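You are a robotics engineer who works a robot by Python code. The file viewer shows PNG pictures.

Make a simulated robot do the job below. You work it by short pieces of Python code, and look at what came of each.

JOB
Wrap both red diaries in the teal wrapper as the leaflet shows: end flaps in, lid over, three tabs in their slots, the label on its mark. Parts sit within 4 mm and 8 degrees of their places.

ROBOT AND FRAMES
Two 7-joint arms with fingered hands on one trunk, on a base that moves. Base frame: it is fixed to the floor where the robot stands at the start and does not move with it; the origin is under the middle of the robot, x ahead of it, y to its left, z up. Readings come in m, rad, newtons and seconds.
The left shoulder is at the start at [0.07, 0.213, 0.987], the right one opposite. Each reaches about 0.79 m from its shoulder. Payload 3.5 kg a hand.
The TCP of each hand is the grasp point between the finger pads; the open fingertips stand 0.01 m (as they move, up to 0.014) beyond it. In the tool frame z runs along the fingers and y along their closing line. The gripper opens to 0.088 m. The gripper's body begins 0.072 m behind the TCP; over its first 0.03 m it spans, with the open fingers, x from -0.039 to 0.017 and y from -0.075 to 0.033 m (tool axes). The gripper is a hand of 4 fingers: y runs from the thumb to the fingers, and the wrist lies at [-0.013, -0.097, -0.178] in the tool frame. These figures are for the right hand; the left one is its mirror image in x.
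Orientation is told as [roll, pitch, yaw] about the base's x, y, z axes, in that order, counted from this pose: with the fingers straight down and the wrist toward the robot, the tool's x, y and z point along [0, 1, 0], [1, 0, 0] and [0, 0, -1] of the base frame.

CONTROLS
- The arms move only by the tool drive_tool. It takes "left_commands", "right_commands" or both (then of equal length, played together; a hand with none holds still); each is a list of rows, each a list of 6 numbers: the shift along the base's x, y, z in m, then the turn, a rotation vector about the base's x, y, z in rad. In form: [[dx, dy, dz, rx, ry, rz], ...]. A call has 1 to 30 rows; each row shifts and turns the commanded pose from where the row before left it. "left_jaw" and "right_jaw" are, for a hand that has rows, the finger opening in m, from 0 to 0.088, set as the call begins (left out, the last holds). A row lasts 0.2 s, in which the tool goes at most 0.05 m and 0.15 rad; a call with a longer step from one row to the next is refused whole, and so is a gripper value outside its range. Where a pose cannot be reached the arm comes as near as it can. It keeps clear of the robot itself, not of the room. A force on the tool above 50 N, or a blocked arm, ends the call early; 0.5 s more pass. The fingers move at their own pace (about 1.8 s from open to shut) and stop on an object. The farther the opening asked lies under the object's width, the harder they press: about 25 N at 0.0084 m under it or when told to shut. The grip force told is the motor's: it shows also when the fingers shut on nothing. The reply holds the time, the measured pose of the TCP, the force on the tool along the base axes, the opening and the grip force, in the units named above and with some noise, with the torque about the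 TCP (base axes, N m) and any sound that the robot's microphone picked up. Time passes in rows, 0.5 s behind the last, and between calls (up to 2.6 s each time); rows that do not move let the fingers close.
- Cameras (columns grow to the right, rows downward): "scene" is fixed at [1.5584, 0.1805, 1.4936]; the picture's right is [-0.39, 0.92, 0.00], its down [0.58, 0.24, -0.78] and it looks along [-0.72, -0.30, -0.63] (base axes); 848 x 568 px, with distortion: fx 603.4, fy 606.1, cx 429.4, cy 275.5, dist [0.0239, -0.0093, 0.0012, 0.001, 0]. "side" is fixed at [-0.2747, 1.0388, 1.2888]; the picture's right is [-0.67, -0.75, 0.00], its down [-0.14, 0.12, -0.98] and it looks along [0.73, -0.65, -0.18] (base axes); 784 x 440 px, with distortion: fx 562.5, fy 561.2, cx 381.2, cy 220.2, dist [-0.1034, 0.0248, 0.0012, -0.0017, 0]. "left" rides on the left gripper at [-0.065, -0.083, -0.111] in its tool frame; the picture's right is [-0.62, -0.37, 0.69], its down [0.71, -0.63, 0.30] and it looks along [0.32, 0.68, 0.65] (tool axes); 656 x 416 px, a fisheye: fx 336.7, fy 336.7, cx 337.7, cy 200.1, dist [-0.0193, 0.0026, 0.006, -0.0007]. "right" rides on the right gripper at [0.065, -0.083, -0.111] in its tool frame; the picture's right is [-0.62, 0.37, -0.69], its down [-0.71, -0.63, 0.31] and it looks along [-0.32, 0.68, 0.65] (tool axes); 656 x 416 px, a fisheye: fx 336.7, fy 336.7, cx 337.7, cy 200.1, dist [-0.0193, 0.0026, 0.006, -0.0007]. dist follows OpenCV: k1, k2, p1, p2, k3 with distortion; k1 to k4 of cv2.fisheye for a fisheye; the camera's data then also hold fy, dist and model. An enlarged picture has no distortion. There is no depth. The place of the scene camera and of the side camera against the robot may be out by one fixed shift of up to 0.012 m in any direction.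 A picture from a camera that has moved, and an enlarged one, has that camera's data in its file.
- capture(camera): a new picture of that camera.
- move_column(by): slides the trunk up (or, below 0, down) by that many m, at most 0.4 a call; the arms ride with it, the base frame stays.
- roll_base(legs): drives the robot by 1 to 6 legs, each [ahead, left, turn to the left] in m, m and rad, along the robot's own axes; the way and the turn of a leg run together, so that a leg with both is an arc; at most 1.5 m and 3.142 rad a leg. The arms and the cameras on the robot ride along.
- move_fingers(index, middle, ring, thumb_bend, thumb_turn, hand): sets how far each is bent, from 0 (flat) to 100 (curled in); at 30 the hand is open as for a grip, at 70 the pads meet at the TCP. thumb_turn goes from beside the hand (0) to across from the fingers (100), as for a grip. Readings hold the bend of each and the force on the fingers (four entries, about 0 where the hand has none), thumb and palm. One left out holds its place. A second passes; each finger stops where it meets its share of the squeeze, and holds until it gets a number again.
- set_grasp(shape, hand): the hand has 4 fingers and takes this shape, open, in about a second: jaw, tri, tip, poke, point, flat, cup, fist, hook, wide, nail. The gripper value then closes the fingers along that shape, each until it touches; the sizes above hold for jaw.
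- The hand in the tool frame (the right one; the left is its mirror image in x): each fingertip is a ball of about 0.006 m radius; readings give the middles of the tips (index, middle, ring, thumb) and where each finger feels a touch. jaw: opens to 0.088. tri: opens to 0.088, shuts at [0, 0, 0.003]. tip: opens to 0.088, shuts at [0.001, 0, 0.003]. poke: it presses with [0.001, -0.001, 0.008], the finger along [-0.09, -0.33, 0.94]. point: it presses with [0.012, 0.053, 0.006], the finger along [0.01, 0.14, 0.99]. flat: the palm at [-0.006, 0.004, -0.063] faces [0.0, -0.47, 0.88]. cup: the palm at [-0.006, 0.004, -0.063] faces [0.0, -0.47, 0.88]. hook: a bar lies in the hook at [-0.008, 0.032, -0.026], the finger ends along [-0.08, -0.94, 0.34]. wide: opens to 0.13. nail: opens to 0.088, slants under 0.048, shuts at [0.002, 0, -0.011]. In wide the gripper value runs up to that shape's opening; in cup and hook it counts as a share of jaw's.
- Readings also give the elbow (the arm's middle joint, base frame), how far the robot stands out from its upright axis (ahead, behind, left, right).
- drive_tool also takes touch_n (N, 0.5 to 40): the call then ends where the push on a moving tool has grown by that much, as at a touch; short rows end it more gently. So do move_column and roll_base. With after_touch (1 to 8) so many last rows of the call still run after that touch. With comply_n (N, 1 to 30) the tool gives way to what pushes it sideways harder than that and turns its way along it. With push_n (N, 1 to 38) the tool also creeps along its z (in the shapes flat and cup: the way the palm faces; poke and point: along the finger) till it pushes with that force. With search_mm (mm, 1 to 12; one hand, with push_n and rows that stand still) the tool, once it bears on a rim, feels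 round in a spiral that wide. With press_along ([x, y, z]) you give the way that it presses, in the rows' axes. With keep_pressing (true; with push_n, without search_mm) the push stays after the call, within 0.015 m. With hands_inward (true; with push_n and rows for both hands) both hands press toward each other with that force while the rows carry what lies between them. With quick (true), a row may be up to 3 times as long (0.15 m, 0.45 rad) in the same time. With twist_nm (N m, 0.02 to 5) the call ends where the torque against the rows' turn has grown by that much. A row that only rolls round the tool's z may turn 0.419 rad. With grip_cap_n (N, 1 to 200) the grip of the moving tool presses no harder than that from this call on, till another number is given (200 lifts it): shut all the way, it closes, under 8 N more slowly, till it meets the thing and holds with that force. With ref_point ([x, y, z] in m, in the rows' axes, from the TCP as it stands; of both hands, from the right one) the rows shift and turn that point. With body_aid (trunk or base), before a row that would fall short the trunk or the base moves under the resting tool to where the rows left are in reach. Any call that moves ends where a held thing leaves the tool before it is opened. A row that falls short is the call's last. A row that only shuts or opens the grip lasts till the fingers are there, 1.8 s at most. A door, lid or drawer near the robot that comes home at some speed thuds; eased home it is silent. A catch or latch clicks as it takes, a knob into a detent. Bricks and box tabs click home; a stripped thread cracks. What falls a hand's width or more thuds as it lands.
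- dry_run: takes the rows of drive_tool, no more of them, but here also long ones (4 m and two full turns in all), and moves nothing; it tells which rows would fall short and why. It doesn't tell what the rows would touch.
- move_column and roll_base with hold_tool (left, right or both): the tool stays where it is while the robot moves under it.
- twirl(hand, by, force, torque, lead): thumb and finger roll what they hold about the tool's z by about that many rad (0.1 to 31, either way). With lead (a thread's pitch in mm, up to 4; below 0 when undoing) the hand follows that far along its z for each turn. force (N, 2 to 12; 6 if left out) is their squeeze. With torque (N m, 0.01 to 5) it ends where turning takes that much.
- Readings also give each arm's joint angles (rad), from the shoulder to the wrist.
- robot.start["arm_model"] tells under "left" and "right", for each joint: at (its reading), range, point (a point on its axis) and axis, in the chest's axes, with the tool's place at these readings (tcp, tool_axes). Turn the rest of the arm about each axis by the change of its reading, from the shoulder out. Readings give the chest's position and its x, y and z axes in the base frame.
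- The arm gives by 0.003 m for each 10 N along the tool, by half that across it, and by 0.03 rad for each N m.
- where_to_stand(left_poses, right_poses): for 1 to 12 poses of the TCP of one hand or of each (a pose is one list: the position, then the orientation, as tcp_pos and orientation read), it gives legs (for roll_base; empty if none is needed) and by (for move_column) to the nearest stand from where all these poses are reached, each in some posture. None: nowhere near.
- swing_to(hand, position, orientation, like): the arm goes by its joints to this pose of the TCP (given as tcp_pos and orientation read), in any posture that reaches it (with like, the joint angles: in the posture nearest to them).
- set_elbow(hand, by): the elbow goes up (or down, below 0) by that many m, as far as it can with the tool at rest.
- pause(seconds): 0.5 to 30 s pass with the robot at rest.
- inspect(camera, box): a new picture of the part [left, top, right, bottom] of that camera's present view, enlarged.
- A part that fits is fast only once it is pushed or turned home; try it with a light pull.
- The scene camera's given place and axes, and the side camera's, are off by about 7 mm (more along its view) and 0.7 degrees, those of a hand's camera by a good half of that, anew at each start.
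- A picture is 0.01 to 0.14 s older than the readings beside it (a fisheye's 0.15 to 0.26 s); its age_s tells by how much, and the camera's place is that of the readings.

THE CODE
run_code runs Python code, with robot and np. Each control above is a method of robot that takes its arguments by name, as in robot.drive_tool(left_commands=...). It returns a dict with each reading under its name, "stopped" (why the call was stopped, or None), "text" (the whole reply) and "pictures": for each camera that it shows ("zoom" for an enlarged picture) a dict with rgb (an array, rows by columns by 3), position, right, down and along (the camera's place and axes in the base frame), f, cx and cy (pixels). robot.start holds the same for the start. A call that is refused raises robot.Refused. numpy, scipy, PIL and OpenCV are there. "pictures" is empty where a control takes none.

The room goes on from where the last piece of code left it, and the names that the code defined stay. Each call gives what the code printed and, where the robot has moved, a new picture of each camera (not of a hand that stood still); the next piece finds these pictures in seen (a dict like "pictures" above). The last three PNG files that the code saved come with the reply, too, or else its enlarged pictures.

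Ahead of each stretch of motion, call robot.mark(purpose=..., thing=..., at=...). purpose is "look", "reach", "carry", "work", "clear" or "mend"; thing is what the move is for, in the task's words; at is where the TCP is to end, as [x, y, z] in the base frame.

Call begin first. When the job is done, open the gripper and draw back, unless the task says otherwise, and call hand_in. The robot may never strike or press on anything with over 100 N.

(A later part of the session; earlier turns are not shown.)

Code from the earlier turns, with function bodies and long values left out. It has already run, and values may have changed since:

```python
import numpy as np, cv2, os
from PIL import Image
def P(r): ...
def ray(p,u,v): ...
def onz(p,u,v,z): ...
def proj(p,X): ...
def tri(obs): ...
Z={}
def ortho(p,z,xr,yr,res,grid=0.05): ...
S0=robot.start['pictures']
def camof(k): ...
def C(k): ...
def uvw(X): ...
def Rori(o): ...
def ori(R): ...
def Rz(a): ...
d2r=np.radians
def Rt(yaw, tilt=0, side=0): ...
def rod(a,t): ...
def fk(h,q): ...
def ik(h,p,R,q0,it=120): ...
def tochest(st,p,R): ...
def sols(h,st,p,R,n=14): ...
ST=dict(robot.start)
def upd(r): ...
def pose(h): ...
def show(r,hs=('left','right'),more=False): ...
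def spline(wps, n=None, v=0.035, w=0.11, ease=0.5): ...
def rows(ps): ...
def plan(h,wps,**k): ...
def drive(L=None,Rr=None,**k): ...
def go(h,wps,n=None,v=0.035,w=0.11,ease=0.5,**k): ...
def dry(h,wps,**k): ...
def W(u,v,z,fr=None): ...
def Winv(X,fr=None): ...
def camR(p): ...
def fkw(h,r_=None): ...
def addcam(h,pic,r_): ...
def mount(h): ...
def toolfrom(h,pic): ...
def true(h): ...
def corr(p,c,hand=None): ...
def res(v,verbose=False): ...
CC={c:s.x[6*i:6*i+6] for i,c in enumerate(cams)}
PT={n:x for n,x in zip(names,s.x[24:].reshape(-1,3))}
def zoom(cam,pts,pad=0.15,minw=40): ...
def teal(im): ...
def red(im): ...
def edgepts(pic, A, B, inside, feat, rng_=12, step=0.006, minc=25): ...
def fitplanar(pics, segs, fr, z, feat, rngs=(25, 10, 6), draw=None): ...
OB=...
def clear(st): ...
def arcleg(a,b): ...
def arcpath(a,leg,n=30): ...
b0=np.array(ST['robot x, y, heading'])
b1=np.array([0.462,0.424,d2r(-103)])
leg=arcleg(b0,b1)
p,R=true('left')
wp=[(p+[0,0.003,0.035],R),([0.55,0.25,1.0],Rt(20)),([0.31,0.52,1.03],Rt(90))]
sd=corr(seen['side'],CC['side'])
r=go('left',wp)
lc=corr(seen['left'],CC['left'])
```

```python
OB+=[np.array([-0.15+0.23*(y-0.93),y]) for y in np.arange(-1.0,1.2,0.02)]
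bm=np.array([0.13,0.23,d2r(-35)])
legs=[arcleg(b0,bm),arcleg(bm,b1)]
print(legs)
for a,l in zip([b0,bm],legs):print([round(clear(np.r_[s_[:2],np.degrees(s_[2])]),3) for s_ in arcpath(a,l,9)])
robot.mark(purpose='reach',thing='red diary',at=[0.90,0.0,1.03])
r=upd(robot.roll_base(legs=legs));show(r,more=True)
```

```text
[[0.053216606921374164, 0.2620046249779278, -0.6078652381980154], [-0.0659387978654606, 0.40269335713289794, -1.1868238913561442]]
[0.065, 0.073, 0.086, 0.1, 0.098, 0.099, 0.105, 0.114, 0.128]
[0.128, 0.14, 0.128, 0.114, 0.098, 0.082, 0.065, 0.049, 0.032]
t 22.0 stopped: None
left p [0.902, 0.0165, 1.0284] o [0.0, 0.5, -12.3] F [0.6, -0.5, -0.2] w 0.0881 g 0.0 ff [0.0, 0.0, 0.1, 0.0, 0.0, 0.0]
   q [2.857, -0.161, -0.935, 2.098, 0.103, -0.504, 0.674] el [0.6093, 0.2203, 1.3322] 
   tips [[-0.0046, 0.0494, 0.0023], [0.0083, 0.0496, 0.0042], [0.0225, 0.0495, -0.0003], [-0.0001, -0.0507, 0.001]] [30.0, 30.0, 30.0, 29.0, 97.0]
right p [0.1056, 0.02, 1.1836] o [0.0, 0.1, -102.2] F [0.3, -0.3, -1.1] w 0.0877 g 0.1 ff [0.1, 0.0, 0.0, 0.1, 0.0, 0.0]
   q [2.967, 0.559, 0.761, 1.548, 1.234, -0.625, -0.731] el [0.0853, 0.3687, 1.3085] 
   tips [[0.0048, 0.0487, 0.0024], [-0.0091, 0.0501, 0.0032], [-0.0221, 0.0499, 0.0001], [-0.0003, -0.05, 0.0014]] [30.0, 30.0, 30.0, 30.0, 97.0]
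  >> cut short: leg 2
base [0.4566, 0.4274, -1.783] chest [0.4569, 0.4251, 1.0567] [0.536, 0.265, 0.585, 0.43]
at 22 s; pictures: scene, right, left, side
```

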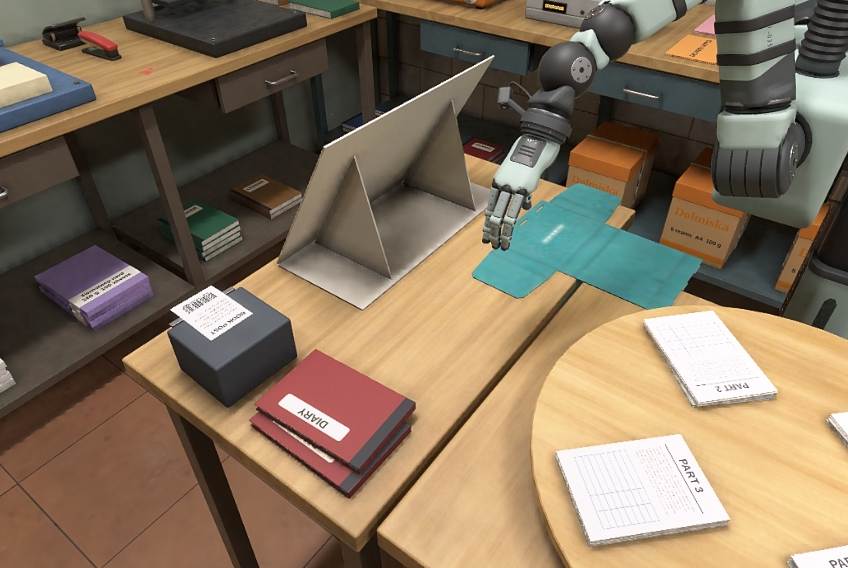

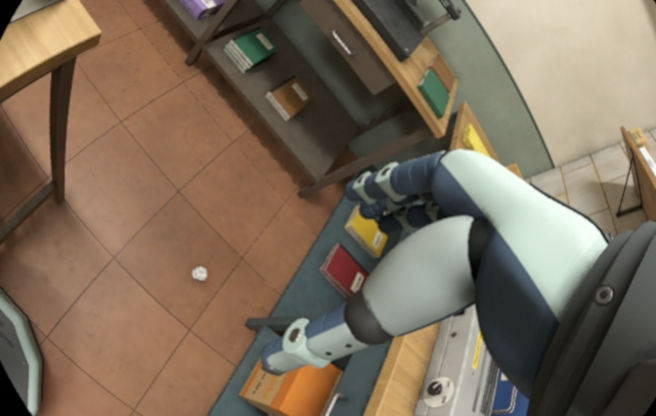

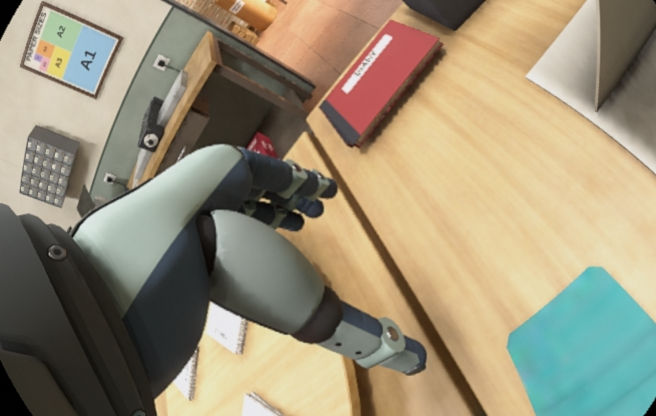

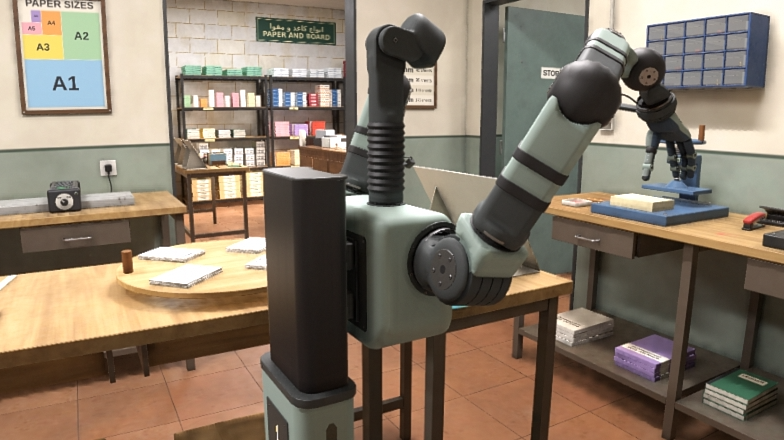

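```python
print(r['text'][-400:])
rc=corr(seen['right'],CC['right']);RC1=rc;print('paper ball',onz(rc,199,273,0.015).round(3),'legs',[onz(rc,*uv,0).round(3) for uv in[(248,324),(302,194),(189,63),(58,202)]])
DL,DW=0.169,0.114
def rect(a,b):
    c=[(-a/2,-b/2),(a/2,-b/2),(a/2,b/2),(-a/2,b/2)];return [(c[i],c[(i+1)%4]) for i in range(4)]
d1=(PT['d1a']+PT['d1b']+PT['d1c']+PT['d1d'])/4
zl=zoom('left',[PT[k] for k in('d1a','d1b','d1c','d1d','d0b','d0c')],0.3);Z['left11']=zl
print(proj(zl,[PT[k] for k in('d1a','d1b','d1c','d1d','d0b','d0c')]).round(0))
for nm,wp in[('pick1',[([1.12,-0.10,0.95],Rt(-11)),([1.162,-0.117,0.872],Rt(-10.6))]),('pick0',[([1.14,-0.10,0.95],Rt(-13)),([1.183,-0.114,0.860],Rt(-13.7))])]:
    print(nm);dry('left',wp)
```

```text
.0014]]
right_joint angles: [2.967, 0.559, 0.761, 1.548, 1.234, -0.625, -0.731]
right_elbow: [0.0853, 0.3687, 1.3085]
trunk travel left (down, up): [-0.619, 0.221]
robot x, y, heading: [0.4566, 0.4274, -1.783]
stands out: [0.536, 0.265, 0.585, 0.43]
chest position: [0.4569, 0.4251, 1.0567]
chest axes: [[-0.211, -0.9775, -0.0019], [0.9775, -0.211, -0.0003], [-0.0002, -0.0019, 1.0]]
cut short: leg 2
paper ball [-0.165 -0.305  0.015] legs [array([-0.458, -0.218,  0.   ]), array([-0.482, -0.969,  0.   ]), array([ 0.423, -1.172,  0.   ]), array([ 0.46 , -0.216,  0.   ])]
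[[534. 191.]
 [219. 597.]
 [108. 469.]
 [357. 124.]
 [196. 597.]
 [104. 467.]]
pick1
every row is in reach
left fingertips at the last pose, as now bent (base frame): [[1.208, -0.13, 0.871], [1.21, -0.117, 0.869], [1.214, -0.103, 0.873], [1.11, -0.107, 0.872]]
pick0
every row is in reach
left fingertips at the last pose, as now bent (base frame): [[1.228, -0.13, 0.859], [1.231, -0.116, 0.857], [1.236, -0.103, 0.861], [1.132, -0.101, 0.86]]
at 22 s; pictures: scene, side, 068_zoom.png
```

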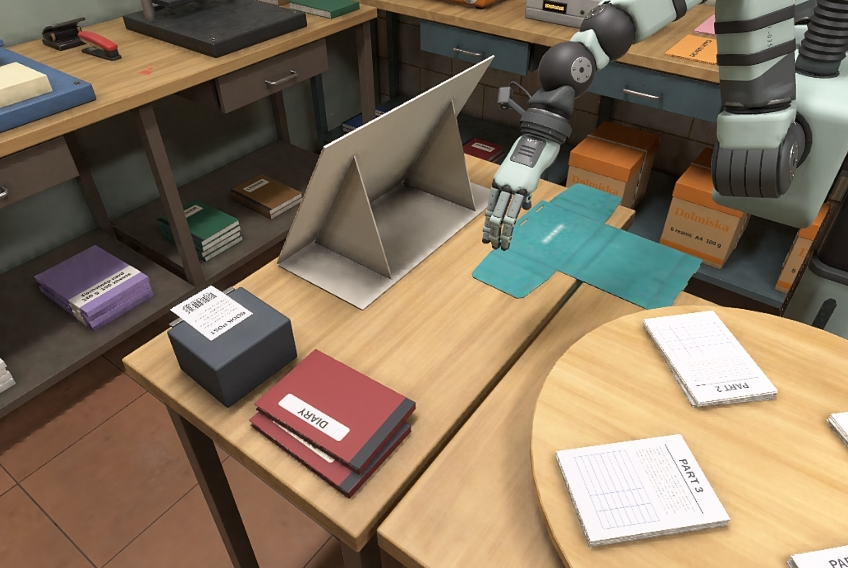

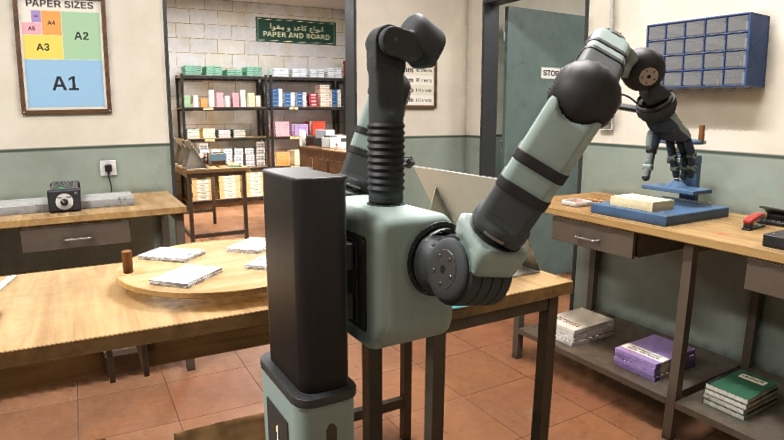

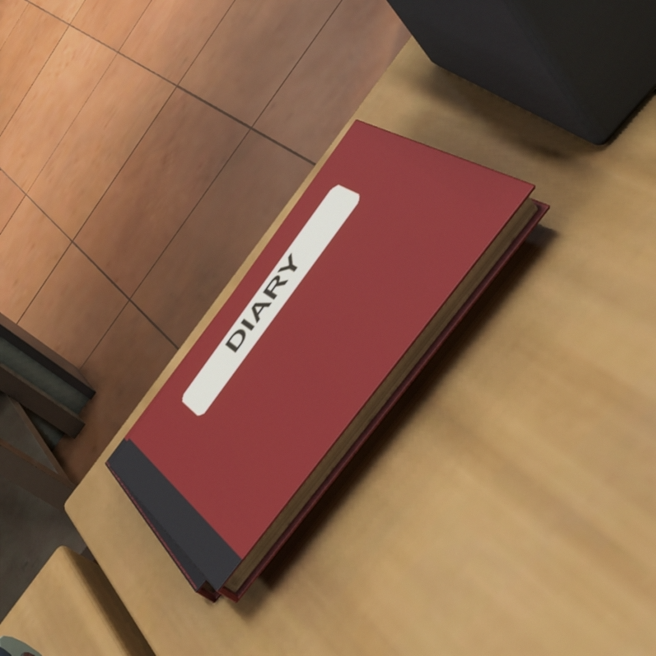

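```python
sc2=C('sc2')
for n,a,b in[('d1a',(485,189),(535,186)),('d1b',(725,317),(218,591)),('d1c',(588,474),(106,464)),('d1d',(338,321),(357,120))]:
    X,e=tri([(sc2,*a),(zl,*b)]);print(n,X.round(4),e);PT[n]=X
robot.mark(purpose='reach',thing='top red diary',at=[1.162,-0.117,0.87])
r=upd(robot.set_grasp(shape='wide',hand='left'));show(r,('left',),True)
```

```text
d1a [ 1.0908 -0.1898  0.8849] [0.0008, 0.0008]
d1b [ 1.1221 -0.0246  0.8847] [0.001, 0.001]
d1c [ 1.2347 -0.0453  0.8866] [0.0009, 0.0009]
d1d [ 1.2032 -0.2111  0.8842] [0.0009, 0.0009]
t 22.9 stopped: None
left p [0.9016, 0.0163, 1.0285] o [0.0, 0.5, -12.3] F [-0.3, 0.3, 0.5] w 0.1282 g 0.1 ff [0.0, 0.0, 0.0, 0.0, 0.0, 0.0]
   q [2.857, -0.161, -0.935, 2.098, 0.103, -0.504, 0.674] el [0.6093, 0.2203, 1.3322] 
   tips [[-0.0055, 0.0698, -0.0109], [0.01, 0.07, -0.0101], [0.023, 0.0679, -0.0128], [0.0006, -0.07, -0.0118]] [13.0, 16.0, 15.0, 0.0, 100.0]
base [0.4567, 0.4274, -1.783] chest [0.4566, 0.425, 1.0567] [0.536, 0.265, 0.602, 0.43]
at 23 s; pictures: scene, left, side
```

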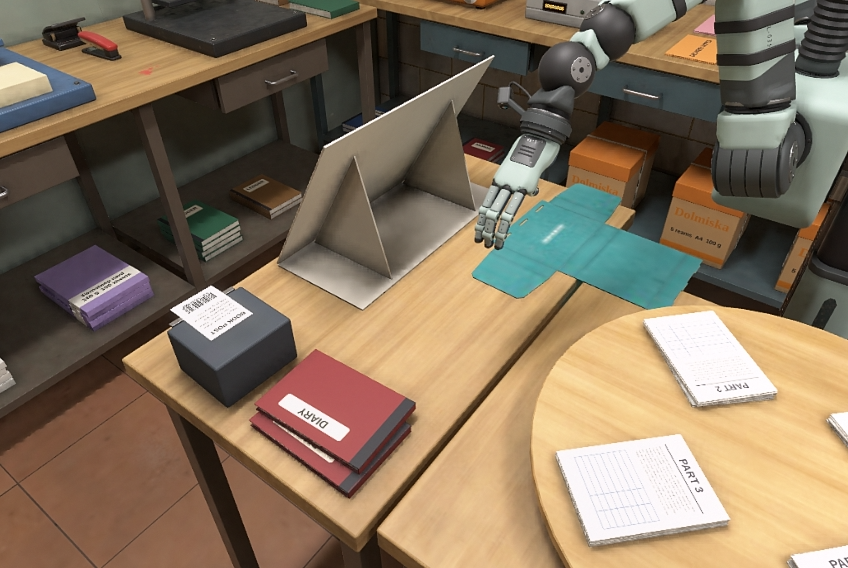

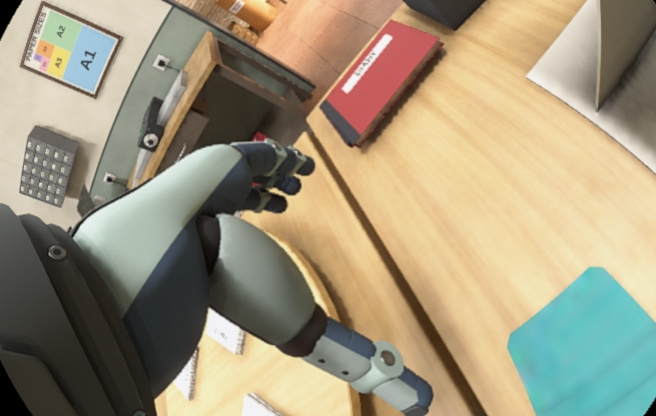

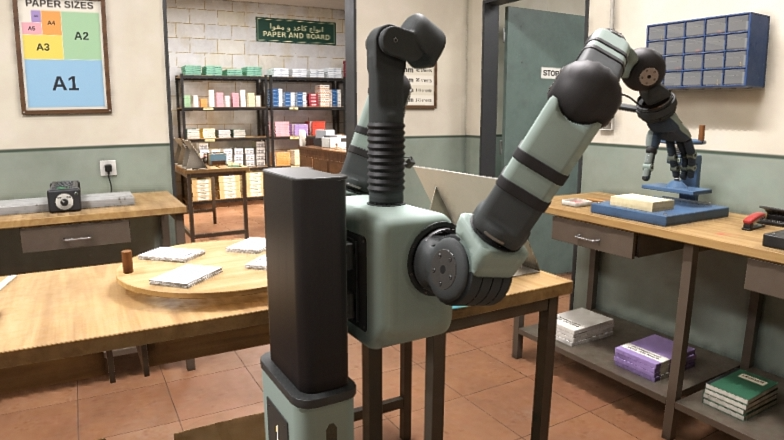

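```python
def intool(pic,h,uv,x):
    p,R=toolfrom(h,pic);o,d=ray(corr(pic,CC[h]),*uv);o=R.T@(o-p);d=R.T@d;return (o+d*(x-o[0])/d[0]).round(4)
zt_=P(robot.inspect(camera='left',box=[215,120,335,240]));zt2=P(robot.inspect(camera='left',box=[310,290,450,416]))
print('thumb joint wide',intool(seen['left'],'left',(388,357),-0.008),'jaw',intool(S0['left'],'left',(391,333),-0.008))
D1=(PT['d1a']+PT['d1b']+PT['d1c']+PT['d1d'])/4
e=(PT['d1b']-PT['d1a']+PT['d1c']-PT['d1d']);a_d1=np.degrees(np.arctan2(e[1],e[0]))-90;print(D1,a_d1)
```

```text
thumb joint wide [-0.008  -0.055  -0.0243] jaw [-0.008  -0.0455 -0.0156]
[ 1.16269283 -0.11770524  0.88508951] -10.740919097188893
at 23 s; pictures: 074_zoom.png, 075_zoom.png
```

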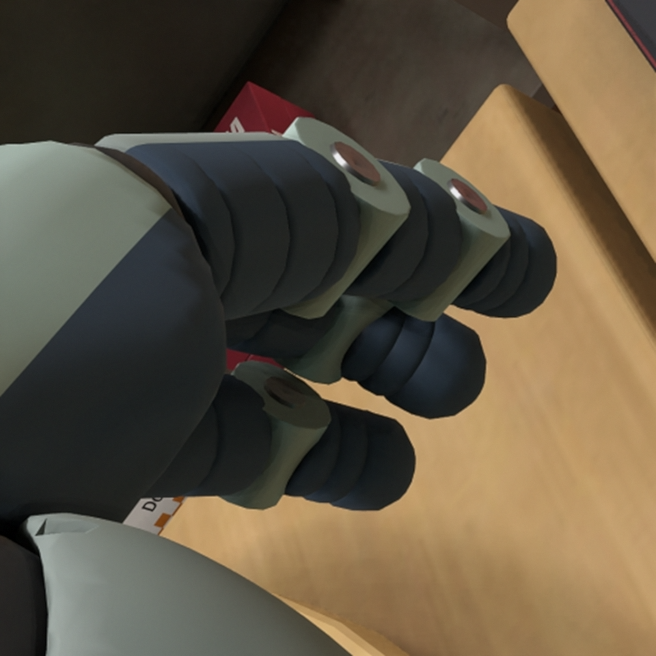

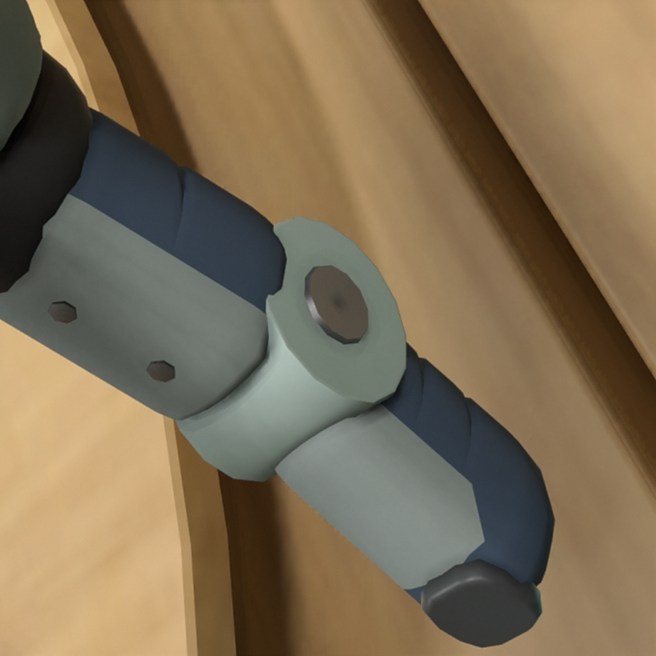

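```python
def intoolz(pic,h,uv,x):
    p,R=toolfrom(h,pic);o,d=ray(corr(pic,CC[h]),*uv);o=R.T@(o-p);d=R.T@d;return (o+d*(x-o[0])/d[0]).round(4)
for x in(-0.012,-0.014,-0.016):print(x,'index DIP',intoolz(zt_,'left',(470,195),x),'PIP',intoolz(zt_,'left',(357,163),x-0.003),'| jaw DIP',intoolz(Z['left8'],'left',(204,464),x),'PIP',intoolz(Z['left8'],'left',(142,442),x-0.003))
for x in(-0.006,-0.008,-0.010,-0.012):print(x,'thumb IP',intoolz(zt2,'left',(338,303),x),'jaw',intoolz(Z['left2'],'left',(252,140),x))
print('thumb tip',intoolz(zt2,'left',(490,540),0.0006),'nail',intoolz(zt2,'left',(482,610),0.0006),'| jaw nail',intoolz(Z['left2'],'left',(402,398),-0.0009),'tip',intoolz(Z['left2'],'left',(385,305),-0.0009))
# side camera view of the left hand at the start (jaw)
p,R=toolfrom('left',S0['left'])
for nm,uv,x in[('ringPIP',(540,244),0.034),('ringDIP',(534,308),0.031),('thumbIP',(563,75),0.008)]:
    o,d=ray(C('side3') if nm[0]=='r' else C('side2'),*uv);o=R.T@(o-p);d=R.T@d;print(nm,(o+d*(x-o[0])/d[0]).round(4))
```

```text
-0.012 index DIP [-0.012   0.062  -0.0184] PIP [-0.015   0.0477 -0.0391] | jaw DIP [-0.012   0.0455 -0.009 ] PIP [-0.015   0.0348 -0.0319]
-0.014 index DIP [-0.014   0.0565 -0.022 ] PIP [-0.017   0.0423 -0.0421] | jaw DIP [-0.014   0.0405 -0.0129] PIP [-0.017   0.03   -0.0351]
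-0.016 index DIP [-0.016   0.0509 -0.0255] PIP [-0.019  0.037 -0.045] | jaw DIP [-0.016   0.0356 -0.0168] PIP [-0.019   0.0252 -0.0383]
-0.006 thumb IP [-0.006  -0.0544 -0.0211] jaw [-0.006  -0.0438 -0.0105]
-0.008 thumb IP [-0.008  -0.0554 -0.0242] jaw [-0.008  -0.0452 -0.014 ]
-0.01 thumb IP [-0.01   -0.0564 -0.0273] jaw [-0.01   -0.0466 -0.0174]
-0.012 thumb IP [-0.012  -0.0575 -0.0304] jaw [-0.012  -0.048  -0.0209]
thumb tip [ 0.0006 -0.0702 -0.0064] nail [ 0.0006 -0.0741 -0.0118] | jaw nail [-0.0009 -0.0582 -0.0004] tip [-0.0009 -0.0522  0.0036]
ringPIP [ 0.034   0.0417 -0.0386]
ringDIP [ 0.031   0.0478 -0.0148]
thumbIP [ 0.008  -0.047  -0.0188]
at 23 s; pictures: none, as the robot has not moved
```

```python
def sync(h):
    p,R=true(h);ST[h+'_tcp_pos']=p.round(4).tolist();ST[h+'_orientation']=ori(R).round(4).tolist();return p,R
sync('left')
G1=np.array([D1[0],D1[1],0.875])
r=go('left',[([1.09,-0.085,0.96],Rt(-11)),(G1+[0,0,0.025],Rt(a_d1))]);show(r,('left',),True)
p,R=sync('left');print(p,np.degrees(ori(R)))
DSEG=rect(0.1685,0.1145)
F1=(D1[:2].copy(),d2r(a_d1-90))   # diary frame: +x from spine to fore-edge
zl=corr(P(robot.inspect(camera='left',box=[230,40,640,416])),CC['left'])
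F1l=fitplanar([zl],DSEG,F1,0.885,red,draw='f1.png')
zs=zoom('scene',[W(*q[0],0.885,F1) for q in DSEG],0.3)
F1s=fitplanar([zs],DSEG,F1,0.885,red,rngs=(10,6),draw='f2.png')
```

```text
t 26.0 stopped: None
left p [1.1647, -0.1161, 0.9003] o [-0.1, 0.2, -10.7] F [0.4, 0.0, -0.2] w 0.1302 g 0.2 ff [0.1, 0.0, 0.0, 0.0, 0.1, 0.0]
   q [2.063, 0.855, -0.78, 0.593, -0.003, -0.778, 0.66] el [0.8449, 0.1038, 1.1224] 
   tips [[-0.0051, 0.0696, -0.0134], [0.0105, 0.0706, -0.0108], [0.0232, 0.0711, -0.0139], [0.0, -0.0703, -0.0129]] [13.0, 15.0, 12.0, 0.0, 100.0]
  >> left joints allow a turn about the tool's z of: [0.873, -0.175]
base [0.4567, 0.4274, -1.783] chest [0.4566, 0.4244, 1.0542] [0.536, 0.265, 0.889, 0.43]
[ 1.16443518 -0.11676819  0.89916364] [ -0.01574727   0.22043098 -10.62443912]
fit [ 1.1627 -0.12  ] -100.43 n 55 med 0.06 per edge {0: (23, -0.0), 1: (19, -0.0), 2: (13, -4.0)}
fit [ 1.1626 -0.1175] -100.75 n 55 med 0.09 per edge {0: (18, 0.1), 1: (18, -0.0), 2: (19, 0.1)}
at 26 s; pictures: scene, left, side, f1.png, f2.png
```

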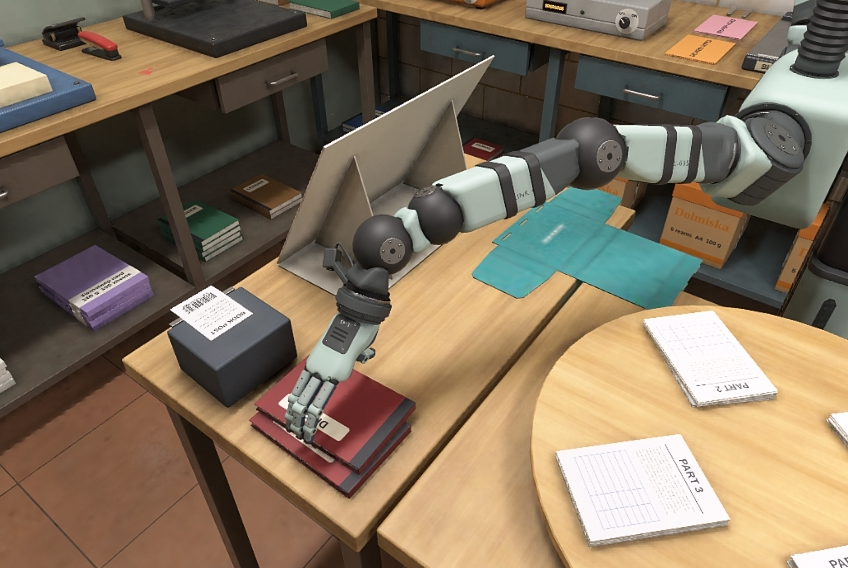

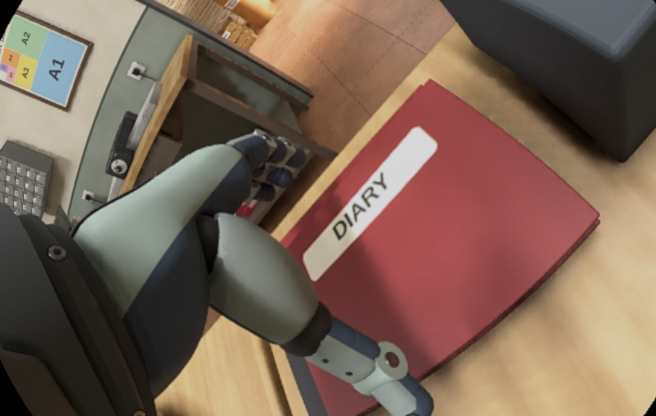

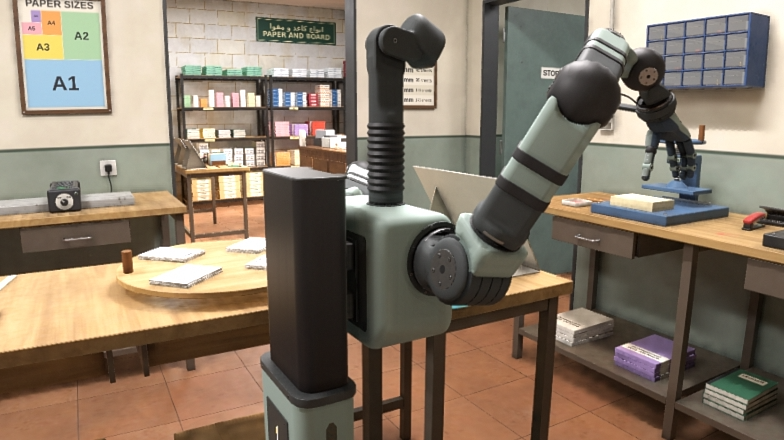

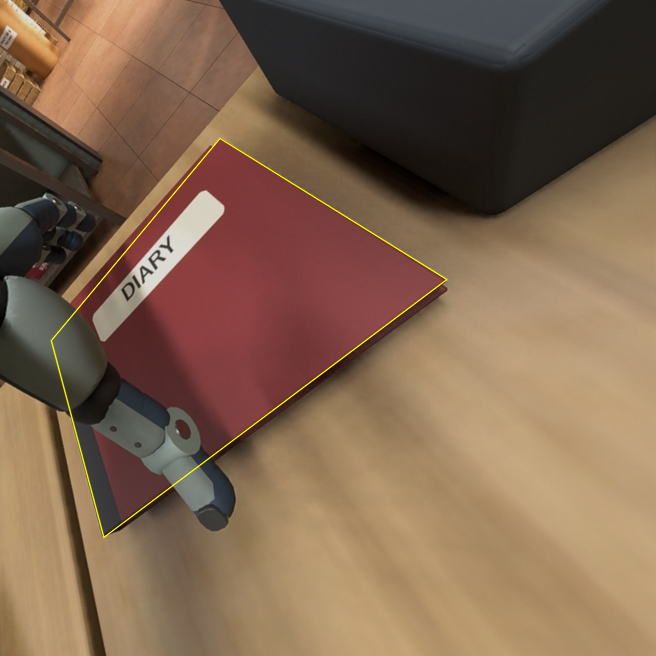

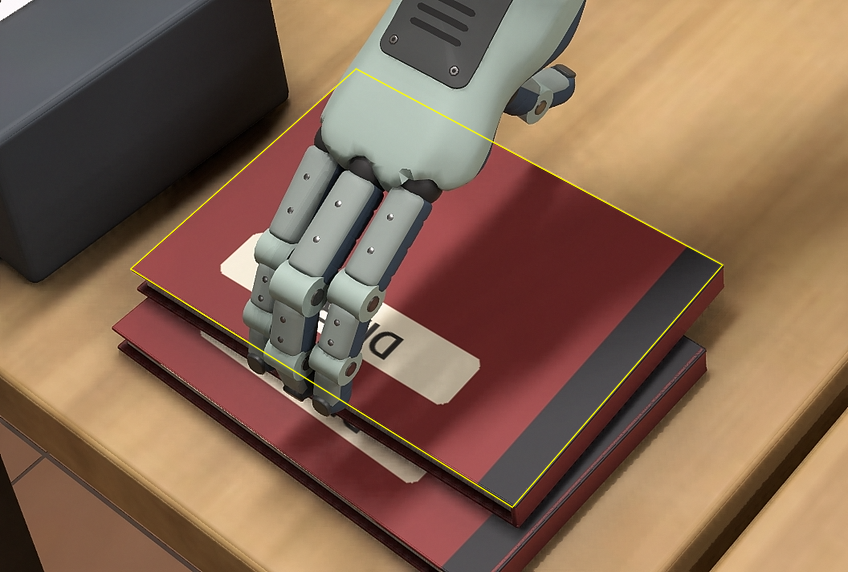

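```python
G1=np.array([1.1627,-0.1185,0.8745])
r=go('left',[(G1+[0,0,0.012],Rt(-10.7)),(G1,Rt(-10.7))],n=5,touch_n=4);show(r,('left',))
print(sync('left')[0])
if not r['stopped']:
    r=drive(L=[[0]*6]*4,left_jaw=0.10,grip_cap_n=12);show(r,('left',),True)
    print(sync('left')[0])
```

```text
t 28.2 stopped: None
left p [1.1622, -0.1187, 0.8749] o [-0.1, 0.2, -10.7] F [-0.6, 0.9, -0.3] w 0.1302 g 0.0 ff [0.1, 0.0, 0.0, 0.1, 0.0, 0.0]
  >> left joints allow a turn about the tool's z of: [0.873, -0.175]
[ 1.16070262 -0.11923827  0.87476229]
t 29.8 stopped: None
left p [1.1629, -0.118, 0.8768] o [-0.2, -0.3, -10.8] F [1.2, -0.8, 3.9] w 0.112 g 11.6 ff [6.3, 4.0, 1.0, 0.0, 8.6, 0.0]
   q [2.023, 0.85, -0.75, 0.634, 0.007, -0.717, 0.675] el [0.8435, 0.0949, 1.1145] 
   tips [[-0.0052, 0.061, -0.0048], [0.0101, 0.0603, -0.003], [0.0232, 0.062, -0.007], [0.0001, -0.0627, -0.0062]] [22.0, 22.0, 21.0, 0.0, 100.0]
  >> left_mean force: [1.21, -0.31, 1.35]
  >> left_touch: [[-0.0054, 0.0573, -0.0065], [0.0097, 0.0566, -0.0022], [0.0223, 0.0571, -0.0062], [-0.0002, -0.0578, -0.0072]]
  >> right_mean force: [0.1, -0.08, -0.03]
  >> left joints allow a turn about the tool's z of: [0.873, -0.175]
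base [0.4567, 0.4274, -1.783] chest [0.4566, 0.4246, 1.0543] [0.536, 0.265, 0.879, 0.429]
[ 1.16080553 -0.11968241  0.87811284]
at 30 s; pictures: scene, left, side
```

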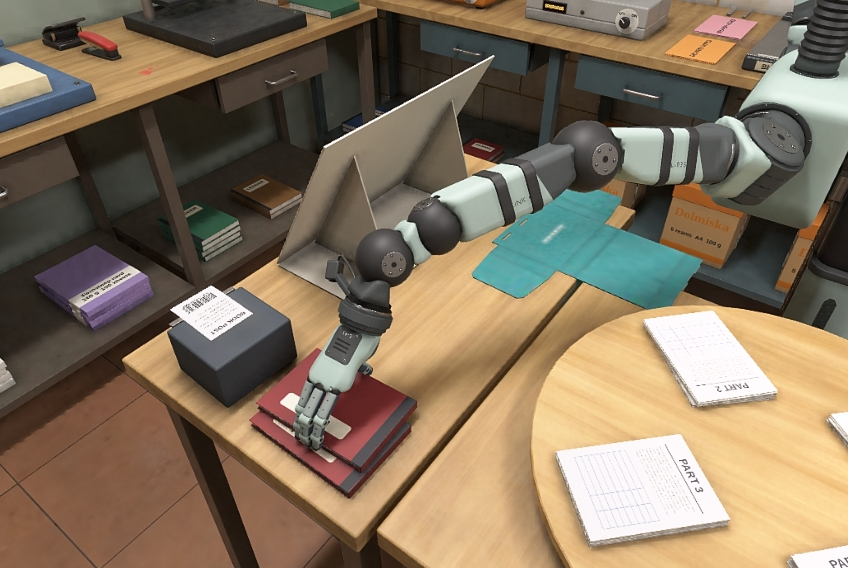

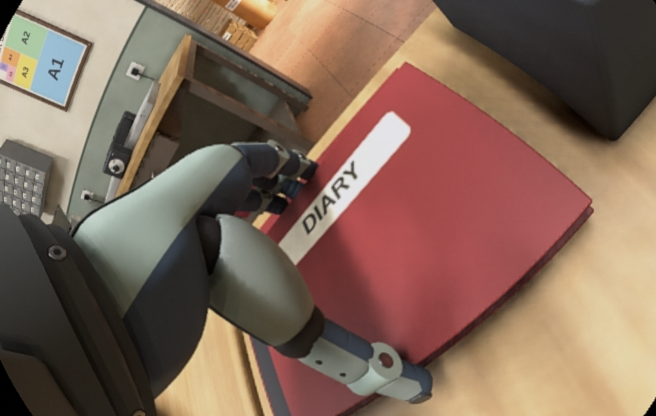

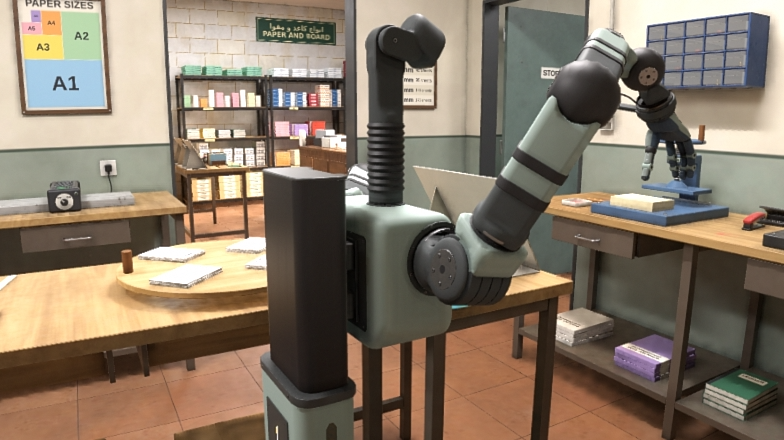

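```python
robot.mark(purpose='carry',thing='top red diary',at=W(0,0.072,0.866).tolist())
p,R=sync('left')
r=go('left',[(p+[-0.002,0.002,0.012],R),(p+[-0.015,0.012,0.04],R)],n=6);show(r,('left',),True)
print([robot.capture(camera='left')['pictures']['left']['position'] for i in range(3)])
zs=zoom('scene',[W(*q[0],0.92,F1) for q in DSEG]+[W(*q[0],0.86,F1) for q in DSEG],0.3)
```

```text
t 31.2 stopped: stopped in row 5 (left hand): the held thing left the tool; the commanded pose is now the measured one
left p [1.157, -0.1133, 0.9008] o [-0.2, 0.0, -10.7] F [-1.0, 0.4, -0.3] w 0.1013 g 11.8 ff [0.0, 0.1, 0.0, 0.1, 0.0, 0.0]
   q [2.142, 0.799, -0.819, 0.737, 0.023, -0.71, 0.642] el [0.8305, 0.0984, 1.1428] 
   tips [[-0.0046, 0.0545, -0.0014], [0.0103, 0.0551, 0.0004], [0.0235, 0.0573, -0.0038], [0.0, -0.0533, -0.0008]] [29.0, 27.0, 25.0, 12.0, 99.0]
  >> left joints allow a turn about the tool's z of: [0.873, -0.349]
  >> stopped in row 5 (left hand): the held thing left the tool; the commanded pose is now the measured one
base [0.4566, 0.4274, -1.783] chest [0.4579, 0.4235, 1.0558] [0.537, 0.265, 0.866, 0.428]
[array([ 1.0613, -0.1619,  1.011 ]), array([ 1.0613, -0.1619,  1.011 ]), array([ 1.0613, -0.1619,  1.011 ])]
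at 31 s; pictures: scene, left, side, 094_zoom.png
```

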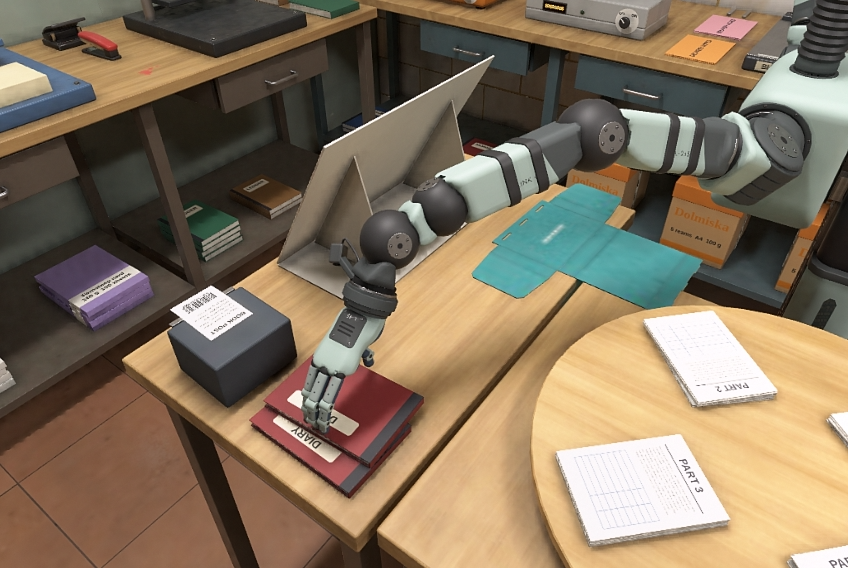

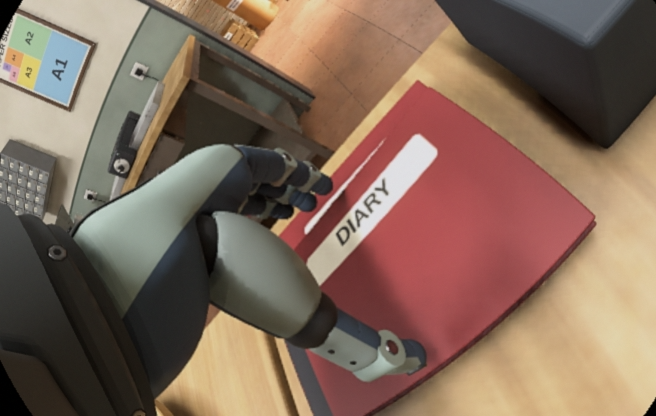

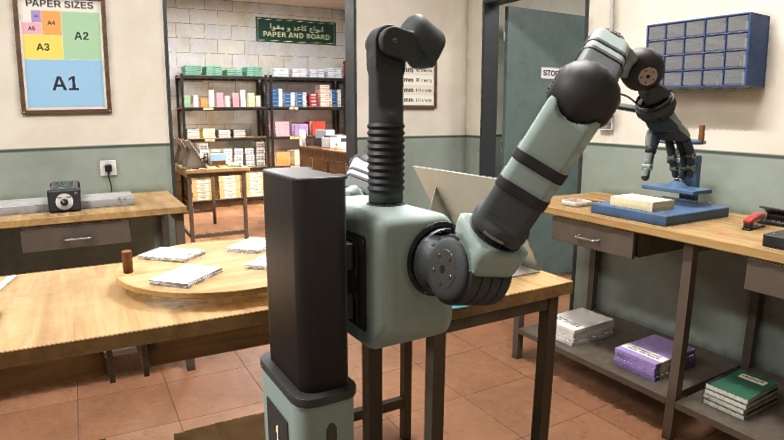

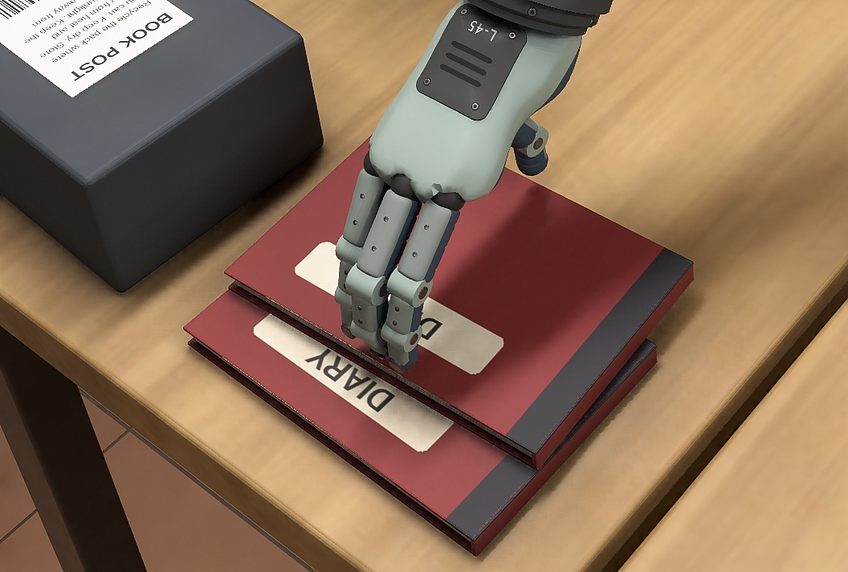

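```python
pic=seen['left']
for nm,uv in[('wide',(388,357)),('grasp',(386,362)),('0.10',(393,349)),('jaw',(391,333))]:print(nm,intoolz(pic,'left',uv,-0.0105))
zt_=P(robot.inspect(camera='left',box=[230,120,350,240]));zt2=P(robot.inspect(camera='left',box=[310,280,450,416]))
F1=(F1s[0]+[-0.013,0.002],F1s[1]);F1=fitplanar([zs],DSEG,F1,0.885,red,rngs=(14,8,5))
F0=(np.array([1.183,-0.114]),d2r(-103.7));F0=fitplanar([zs],DSEG,F0,0.873,red,rngs=(8,5),draw='f2.png')
Image.fromarray(zt_['rgb']).save('a.png');Image.fromarray(zt2['rgb']).save('b.png')
```

```text
wide [-0.0105 -0.0563 -0.0281]
grasp [-0.0105 -0.058  -0.0303]
0.10 [-0.0105 -0.0536 -0.0235]
jaw [-0.0105 -0.0473 -0.0198]
fit [ 1.152  -0.1111] -99.72 n 61 med 0.11 per edge {0: (18, 0.2), 1: (17, -0.0), 2: (26, 0.1)}
fit [ 1.1832 -0.1153] -103.68 n 40 med 0.1 per edge {0: (1, 1.7), 1: (4, 1.0), 2: (28, 0.0), 3: (7, 0.3)}
at 31 s; pictures: f2.png, a.png, b.png
```

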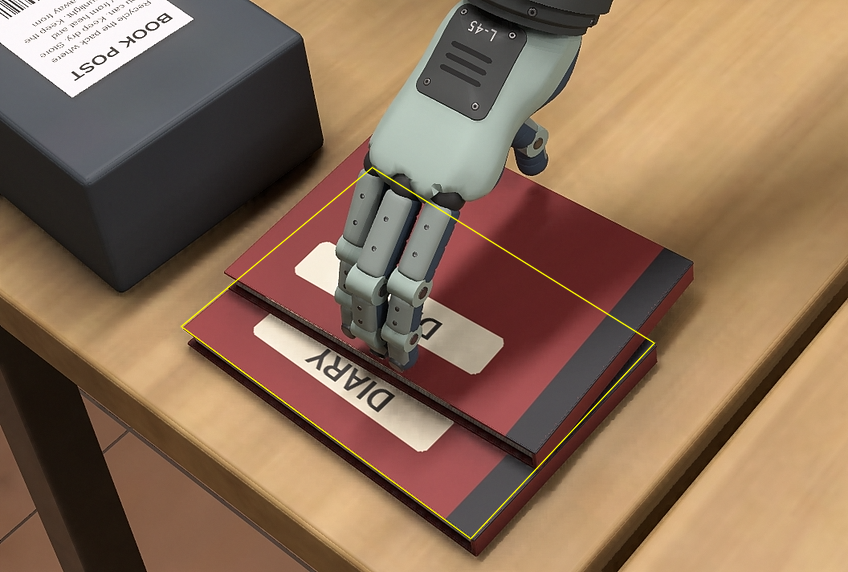

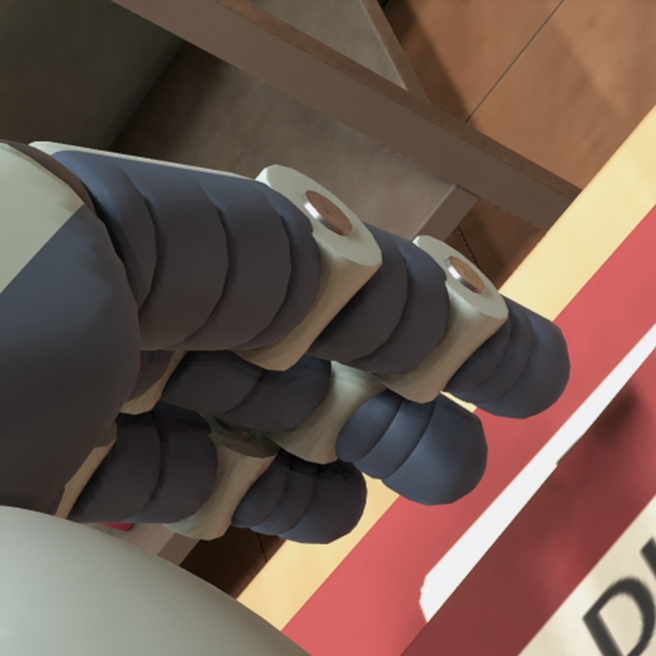

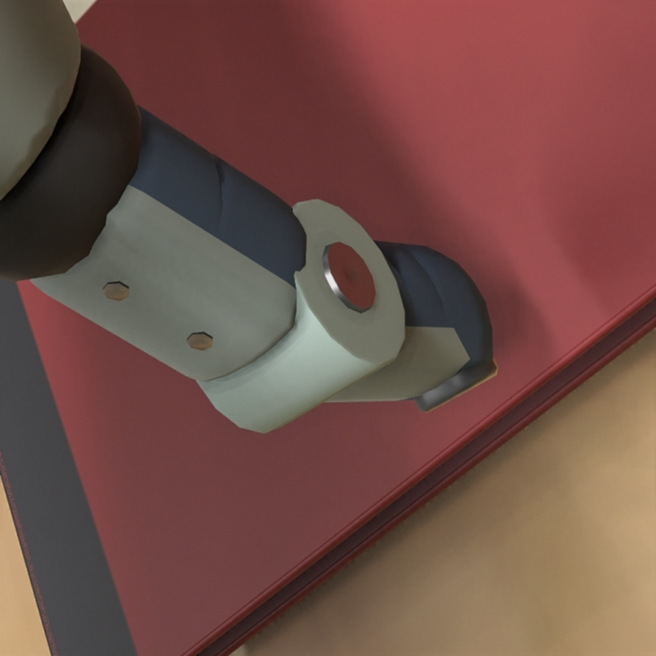

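```python
print('index DIP',intoolz(zt_,'left',(462,273),-0.0125))
G1=np.array([F1[0][0],F1[0][1],0.8722]);Rg=Rt(-9.7,2.2,3)
robot.mark(purpose='mend',thing='top red diary',at=G1.tolist())
sync('left')
r=go('left',[(G1+[0,0,0.027],Rg)],n=5,left_jaw=0.13);show(r,('left',))
p,R=sync('left');print(p)
r=go('left',[(G1+[0,0,0.012],Rg),(G1,Rg)],n=5,touch_n=4);show(r,('left',))
print(sync('left')[0])
if not r['stopped']:
    r=drive(L=[[0]*6]*4,left_jaw=0.10,grip_cap_n=12);show(r,('left',),True)
    p,R=sync('left');print(p,(p+np.array(ST['left_fingertips'])@R.T).round(4))
```

```text
index DIP [-0.0125  0.0489 -0.0143]
t 32.6 stopped: None
left p [1.1539, -0.1102, 0.9014] o [3.0, -2.1, -9.7] F [-0.4, -0.5, -1.0] w 0.1296 g 0.0 ff [0.0, 0.1, 0.0, 0.1, 0.1, 0.0]
  >> left joints allow a turn about the tool's z of: [1.047, -0.349]
[ 1.15214275 -0.11168545  0.90112813]
t 34.3 stopped: None
left p [1.1538, -0.1101, 0.871] o [2.9, -1.9, -9.8] F [-0.7, 0.1, 0.7] w 0.1296 g 0.0 ff [0.1, 0.0, 0.1, 0.0, 0.2, 0.0]
  >> left joints allow a turn about the tool's z of: [1.047, -0.349]
[ 1.15122386 -0.10951008  0.87155531]
t 35.8 stopped: None
left p [1.1539, -0.1097, 0.873] o [2.9, -2.2, -9.7] F [-1.4, 0.0, 2.4] w 0.1181 g 4.5 ff [3.0, 1.5, 1.1, 0.0, 5.5, 0.1]
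   q [2.053, 0.768, -0.796, 0.784, 0.066, -0.649, 0.672] el [0.8254, 0.0883, 1.1278] 
   tips [[-0.0057, 0.064, -0.0074], [0.0101, 0.0637, -0.0057], [0.0229, 0.064, -0.008], [0.0004, -0.0661, -0.0081]] [19.0, 21.0, 19.0, 0.0, 100.0]
  >> left_mean force: [0.1, 0.0, 2.37]
  >> left_touch: [[-0.0058, 0.0595, -0.0089], [0.0098, 0.0593, -0.0055], [0.0228, 0.0592, -0.0085], [0.0011, -0.0565, -0.0136]]
  >> right_mean force: [-0.17, 0.3, -0.12]
  >> left joints allow a turn about the tool's z of: [1.047, -0.349]
base [0.4567, 0.4274, -1.783] chest [0.4579, 0.4246, 1.0552] [0.536, 0.265, 0.869, 0.429]
[ 1.15261635 -0.10871944  0.87313816] [[ 1.2144 -0.1253  0.8826]
 [ 1.2168 -0.1097  0.8816]
 [ 1.2191 -0.0972  0.8846]
 [ 1.0872 -0.0976  0.8788]]
at 36 s; pictures: scene, left, side
```

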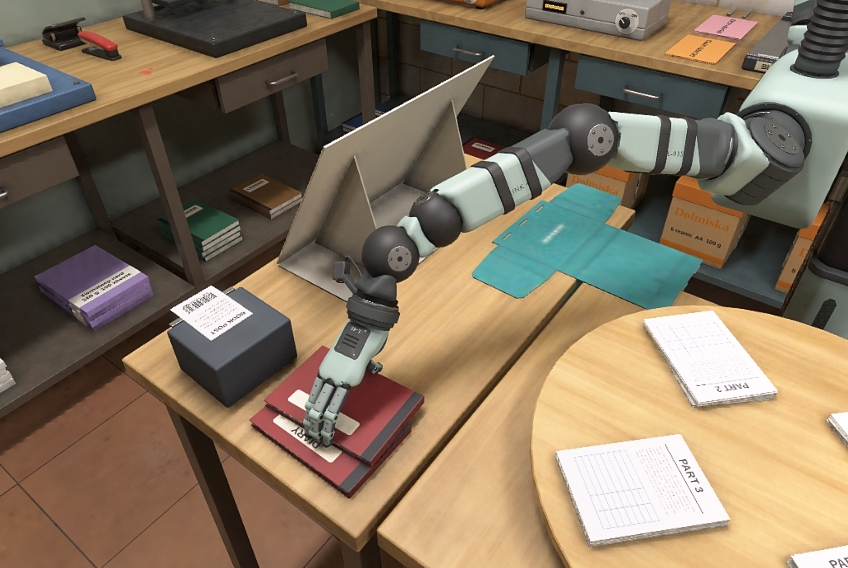

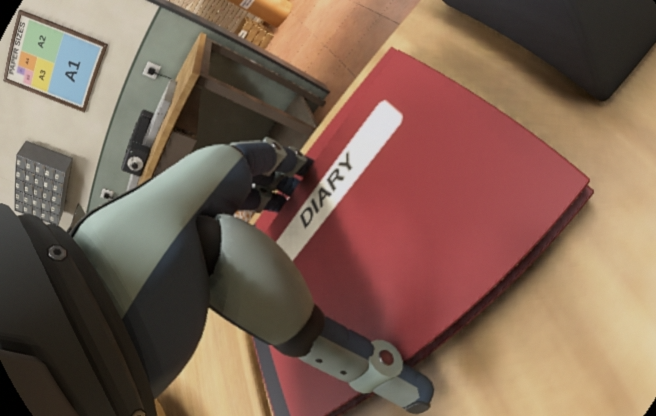

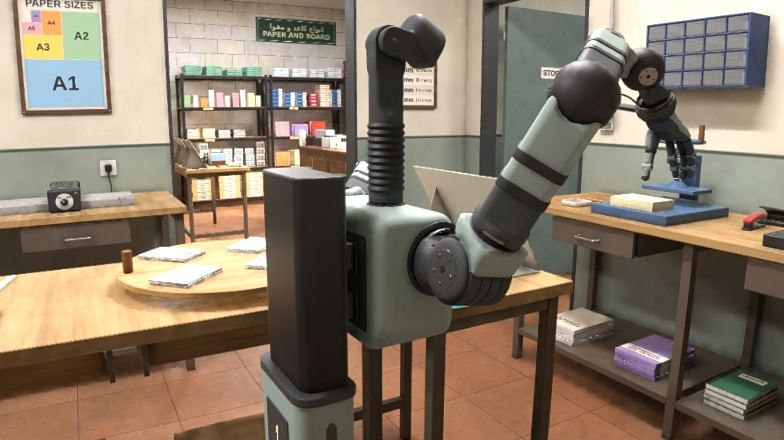

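```python
robot.mark(purpose='carry',thing='top red diary',at=W(0,0.072,0.866).tolist())
r=drive(L=[[0,0,0.001,0,0,0],[0,0,0.0015,0,0,0],[0,0,0.002,0,0,0],[0,0,0.002,0,0,0],[0]*6,[0]*6]);show(r,('left',),True)
p,R=sync('left');print(p,(p+np.array(ST['left_fingertips'])@R.T).round(4))
zs=zoom('scene',[W(*q[0],0.90,F1) for q in DSEG]+[W(*q[0],0.86,F1) for q in DSEG],0.1)
```

```text
t 37.4 stopped: None
left p [1.154, -0.1086, 0.8788] o [2.9, -2.2, -9.7] F [0.7, 0.0, 0.3] w 0.1108 g 11.8 ff [5.3, 3.3, 0.3, 0.0, 8.2, 0.0]
   q [2.073, 0.761, -0.808, 0.794, 0.068, -0.651, 0.665] el [0.8249, 0.0862, 1.136] 
   tips [[-0.0047, 0.0617, -0.0046], [0.0097, 0.0611, -0.0033], [0.0227, 0.0615, -0.0073], [-0.0002, -0.0631, -0.0056]] [22.0, 23.0, 21.0, 0.0, 100.0]
  >> left_mean force: [0.61, -0.04, 0.03]
  >> left_touch: [[-0.0049, 0.0576, -0.0063], [0.0095, 0.0572, -0.0033], [0.0228, 0.0571, -0.0045], [-0.0004, -0.058, -0.0065]]
  >> right_mean force: [0.15, 0.1, -0.05]
  >> left joints allow a turn about the tool's z of: [1.047, -0.349]
base [0.4567, 0.4274, -1.783] chest [0.4586, 0.4242, 1.0552] [0.537, 0.265, 0.867, 0.429]
[ 1.15250035 -0.11027256  0.87812304] [[ 1.2123 -0.1255  0.8849]
 [ 1.2141 -0.1112  0.8842]
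 [ 1.2165 -0.0986  0.8889]
 [ 1.0901 -0.1001  0.8813]]
at 37 s; pictures: scene, left, side, 109_zoom.png
```

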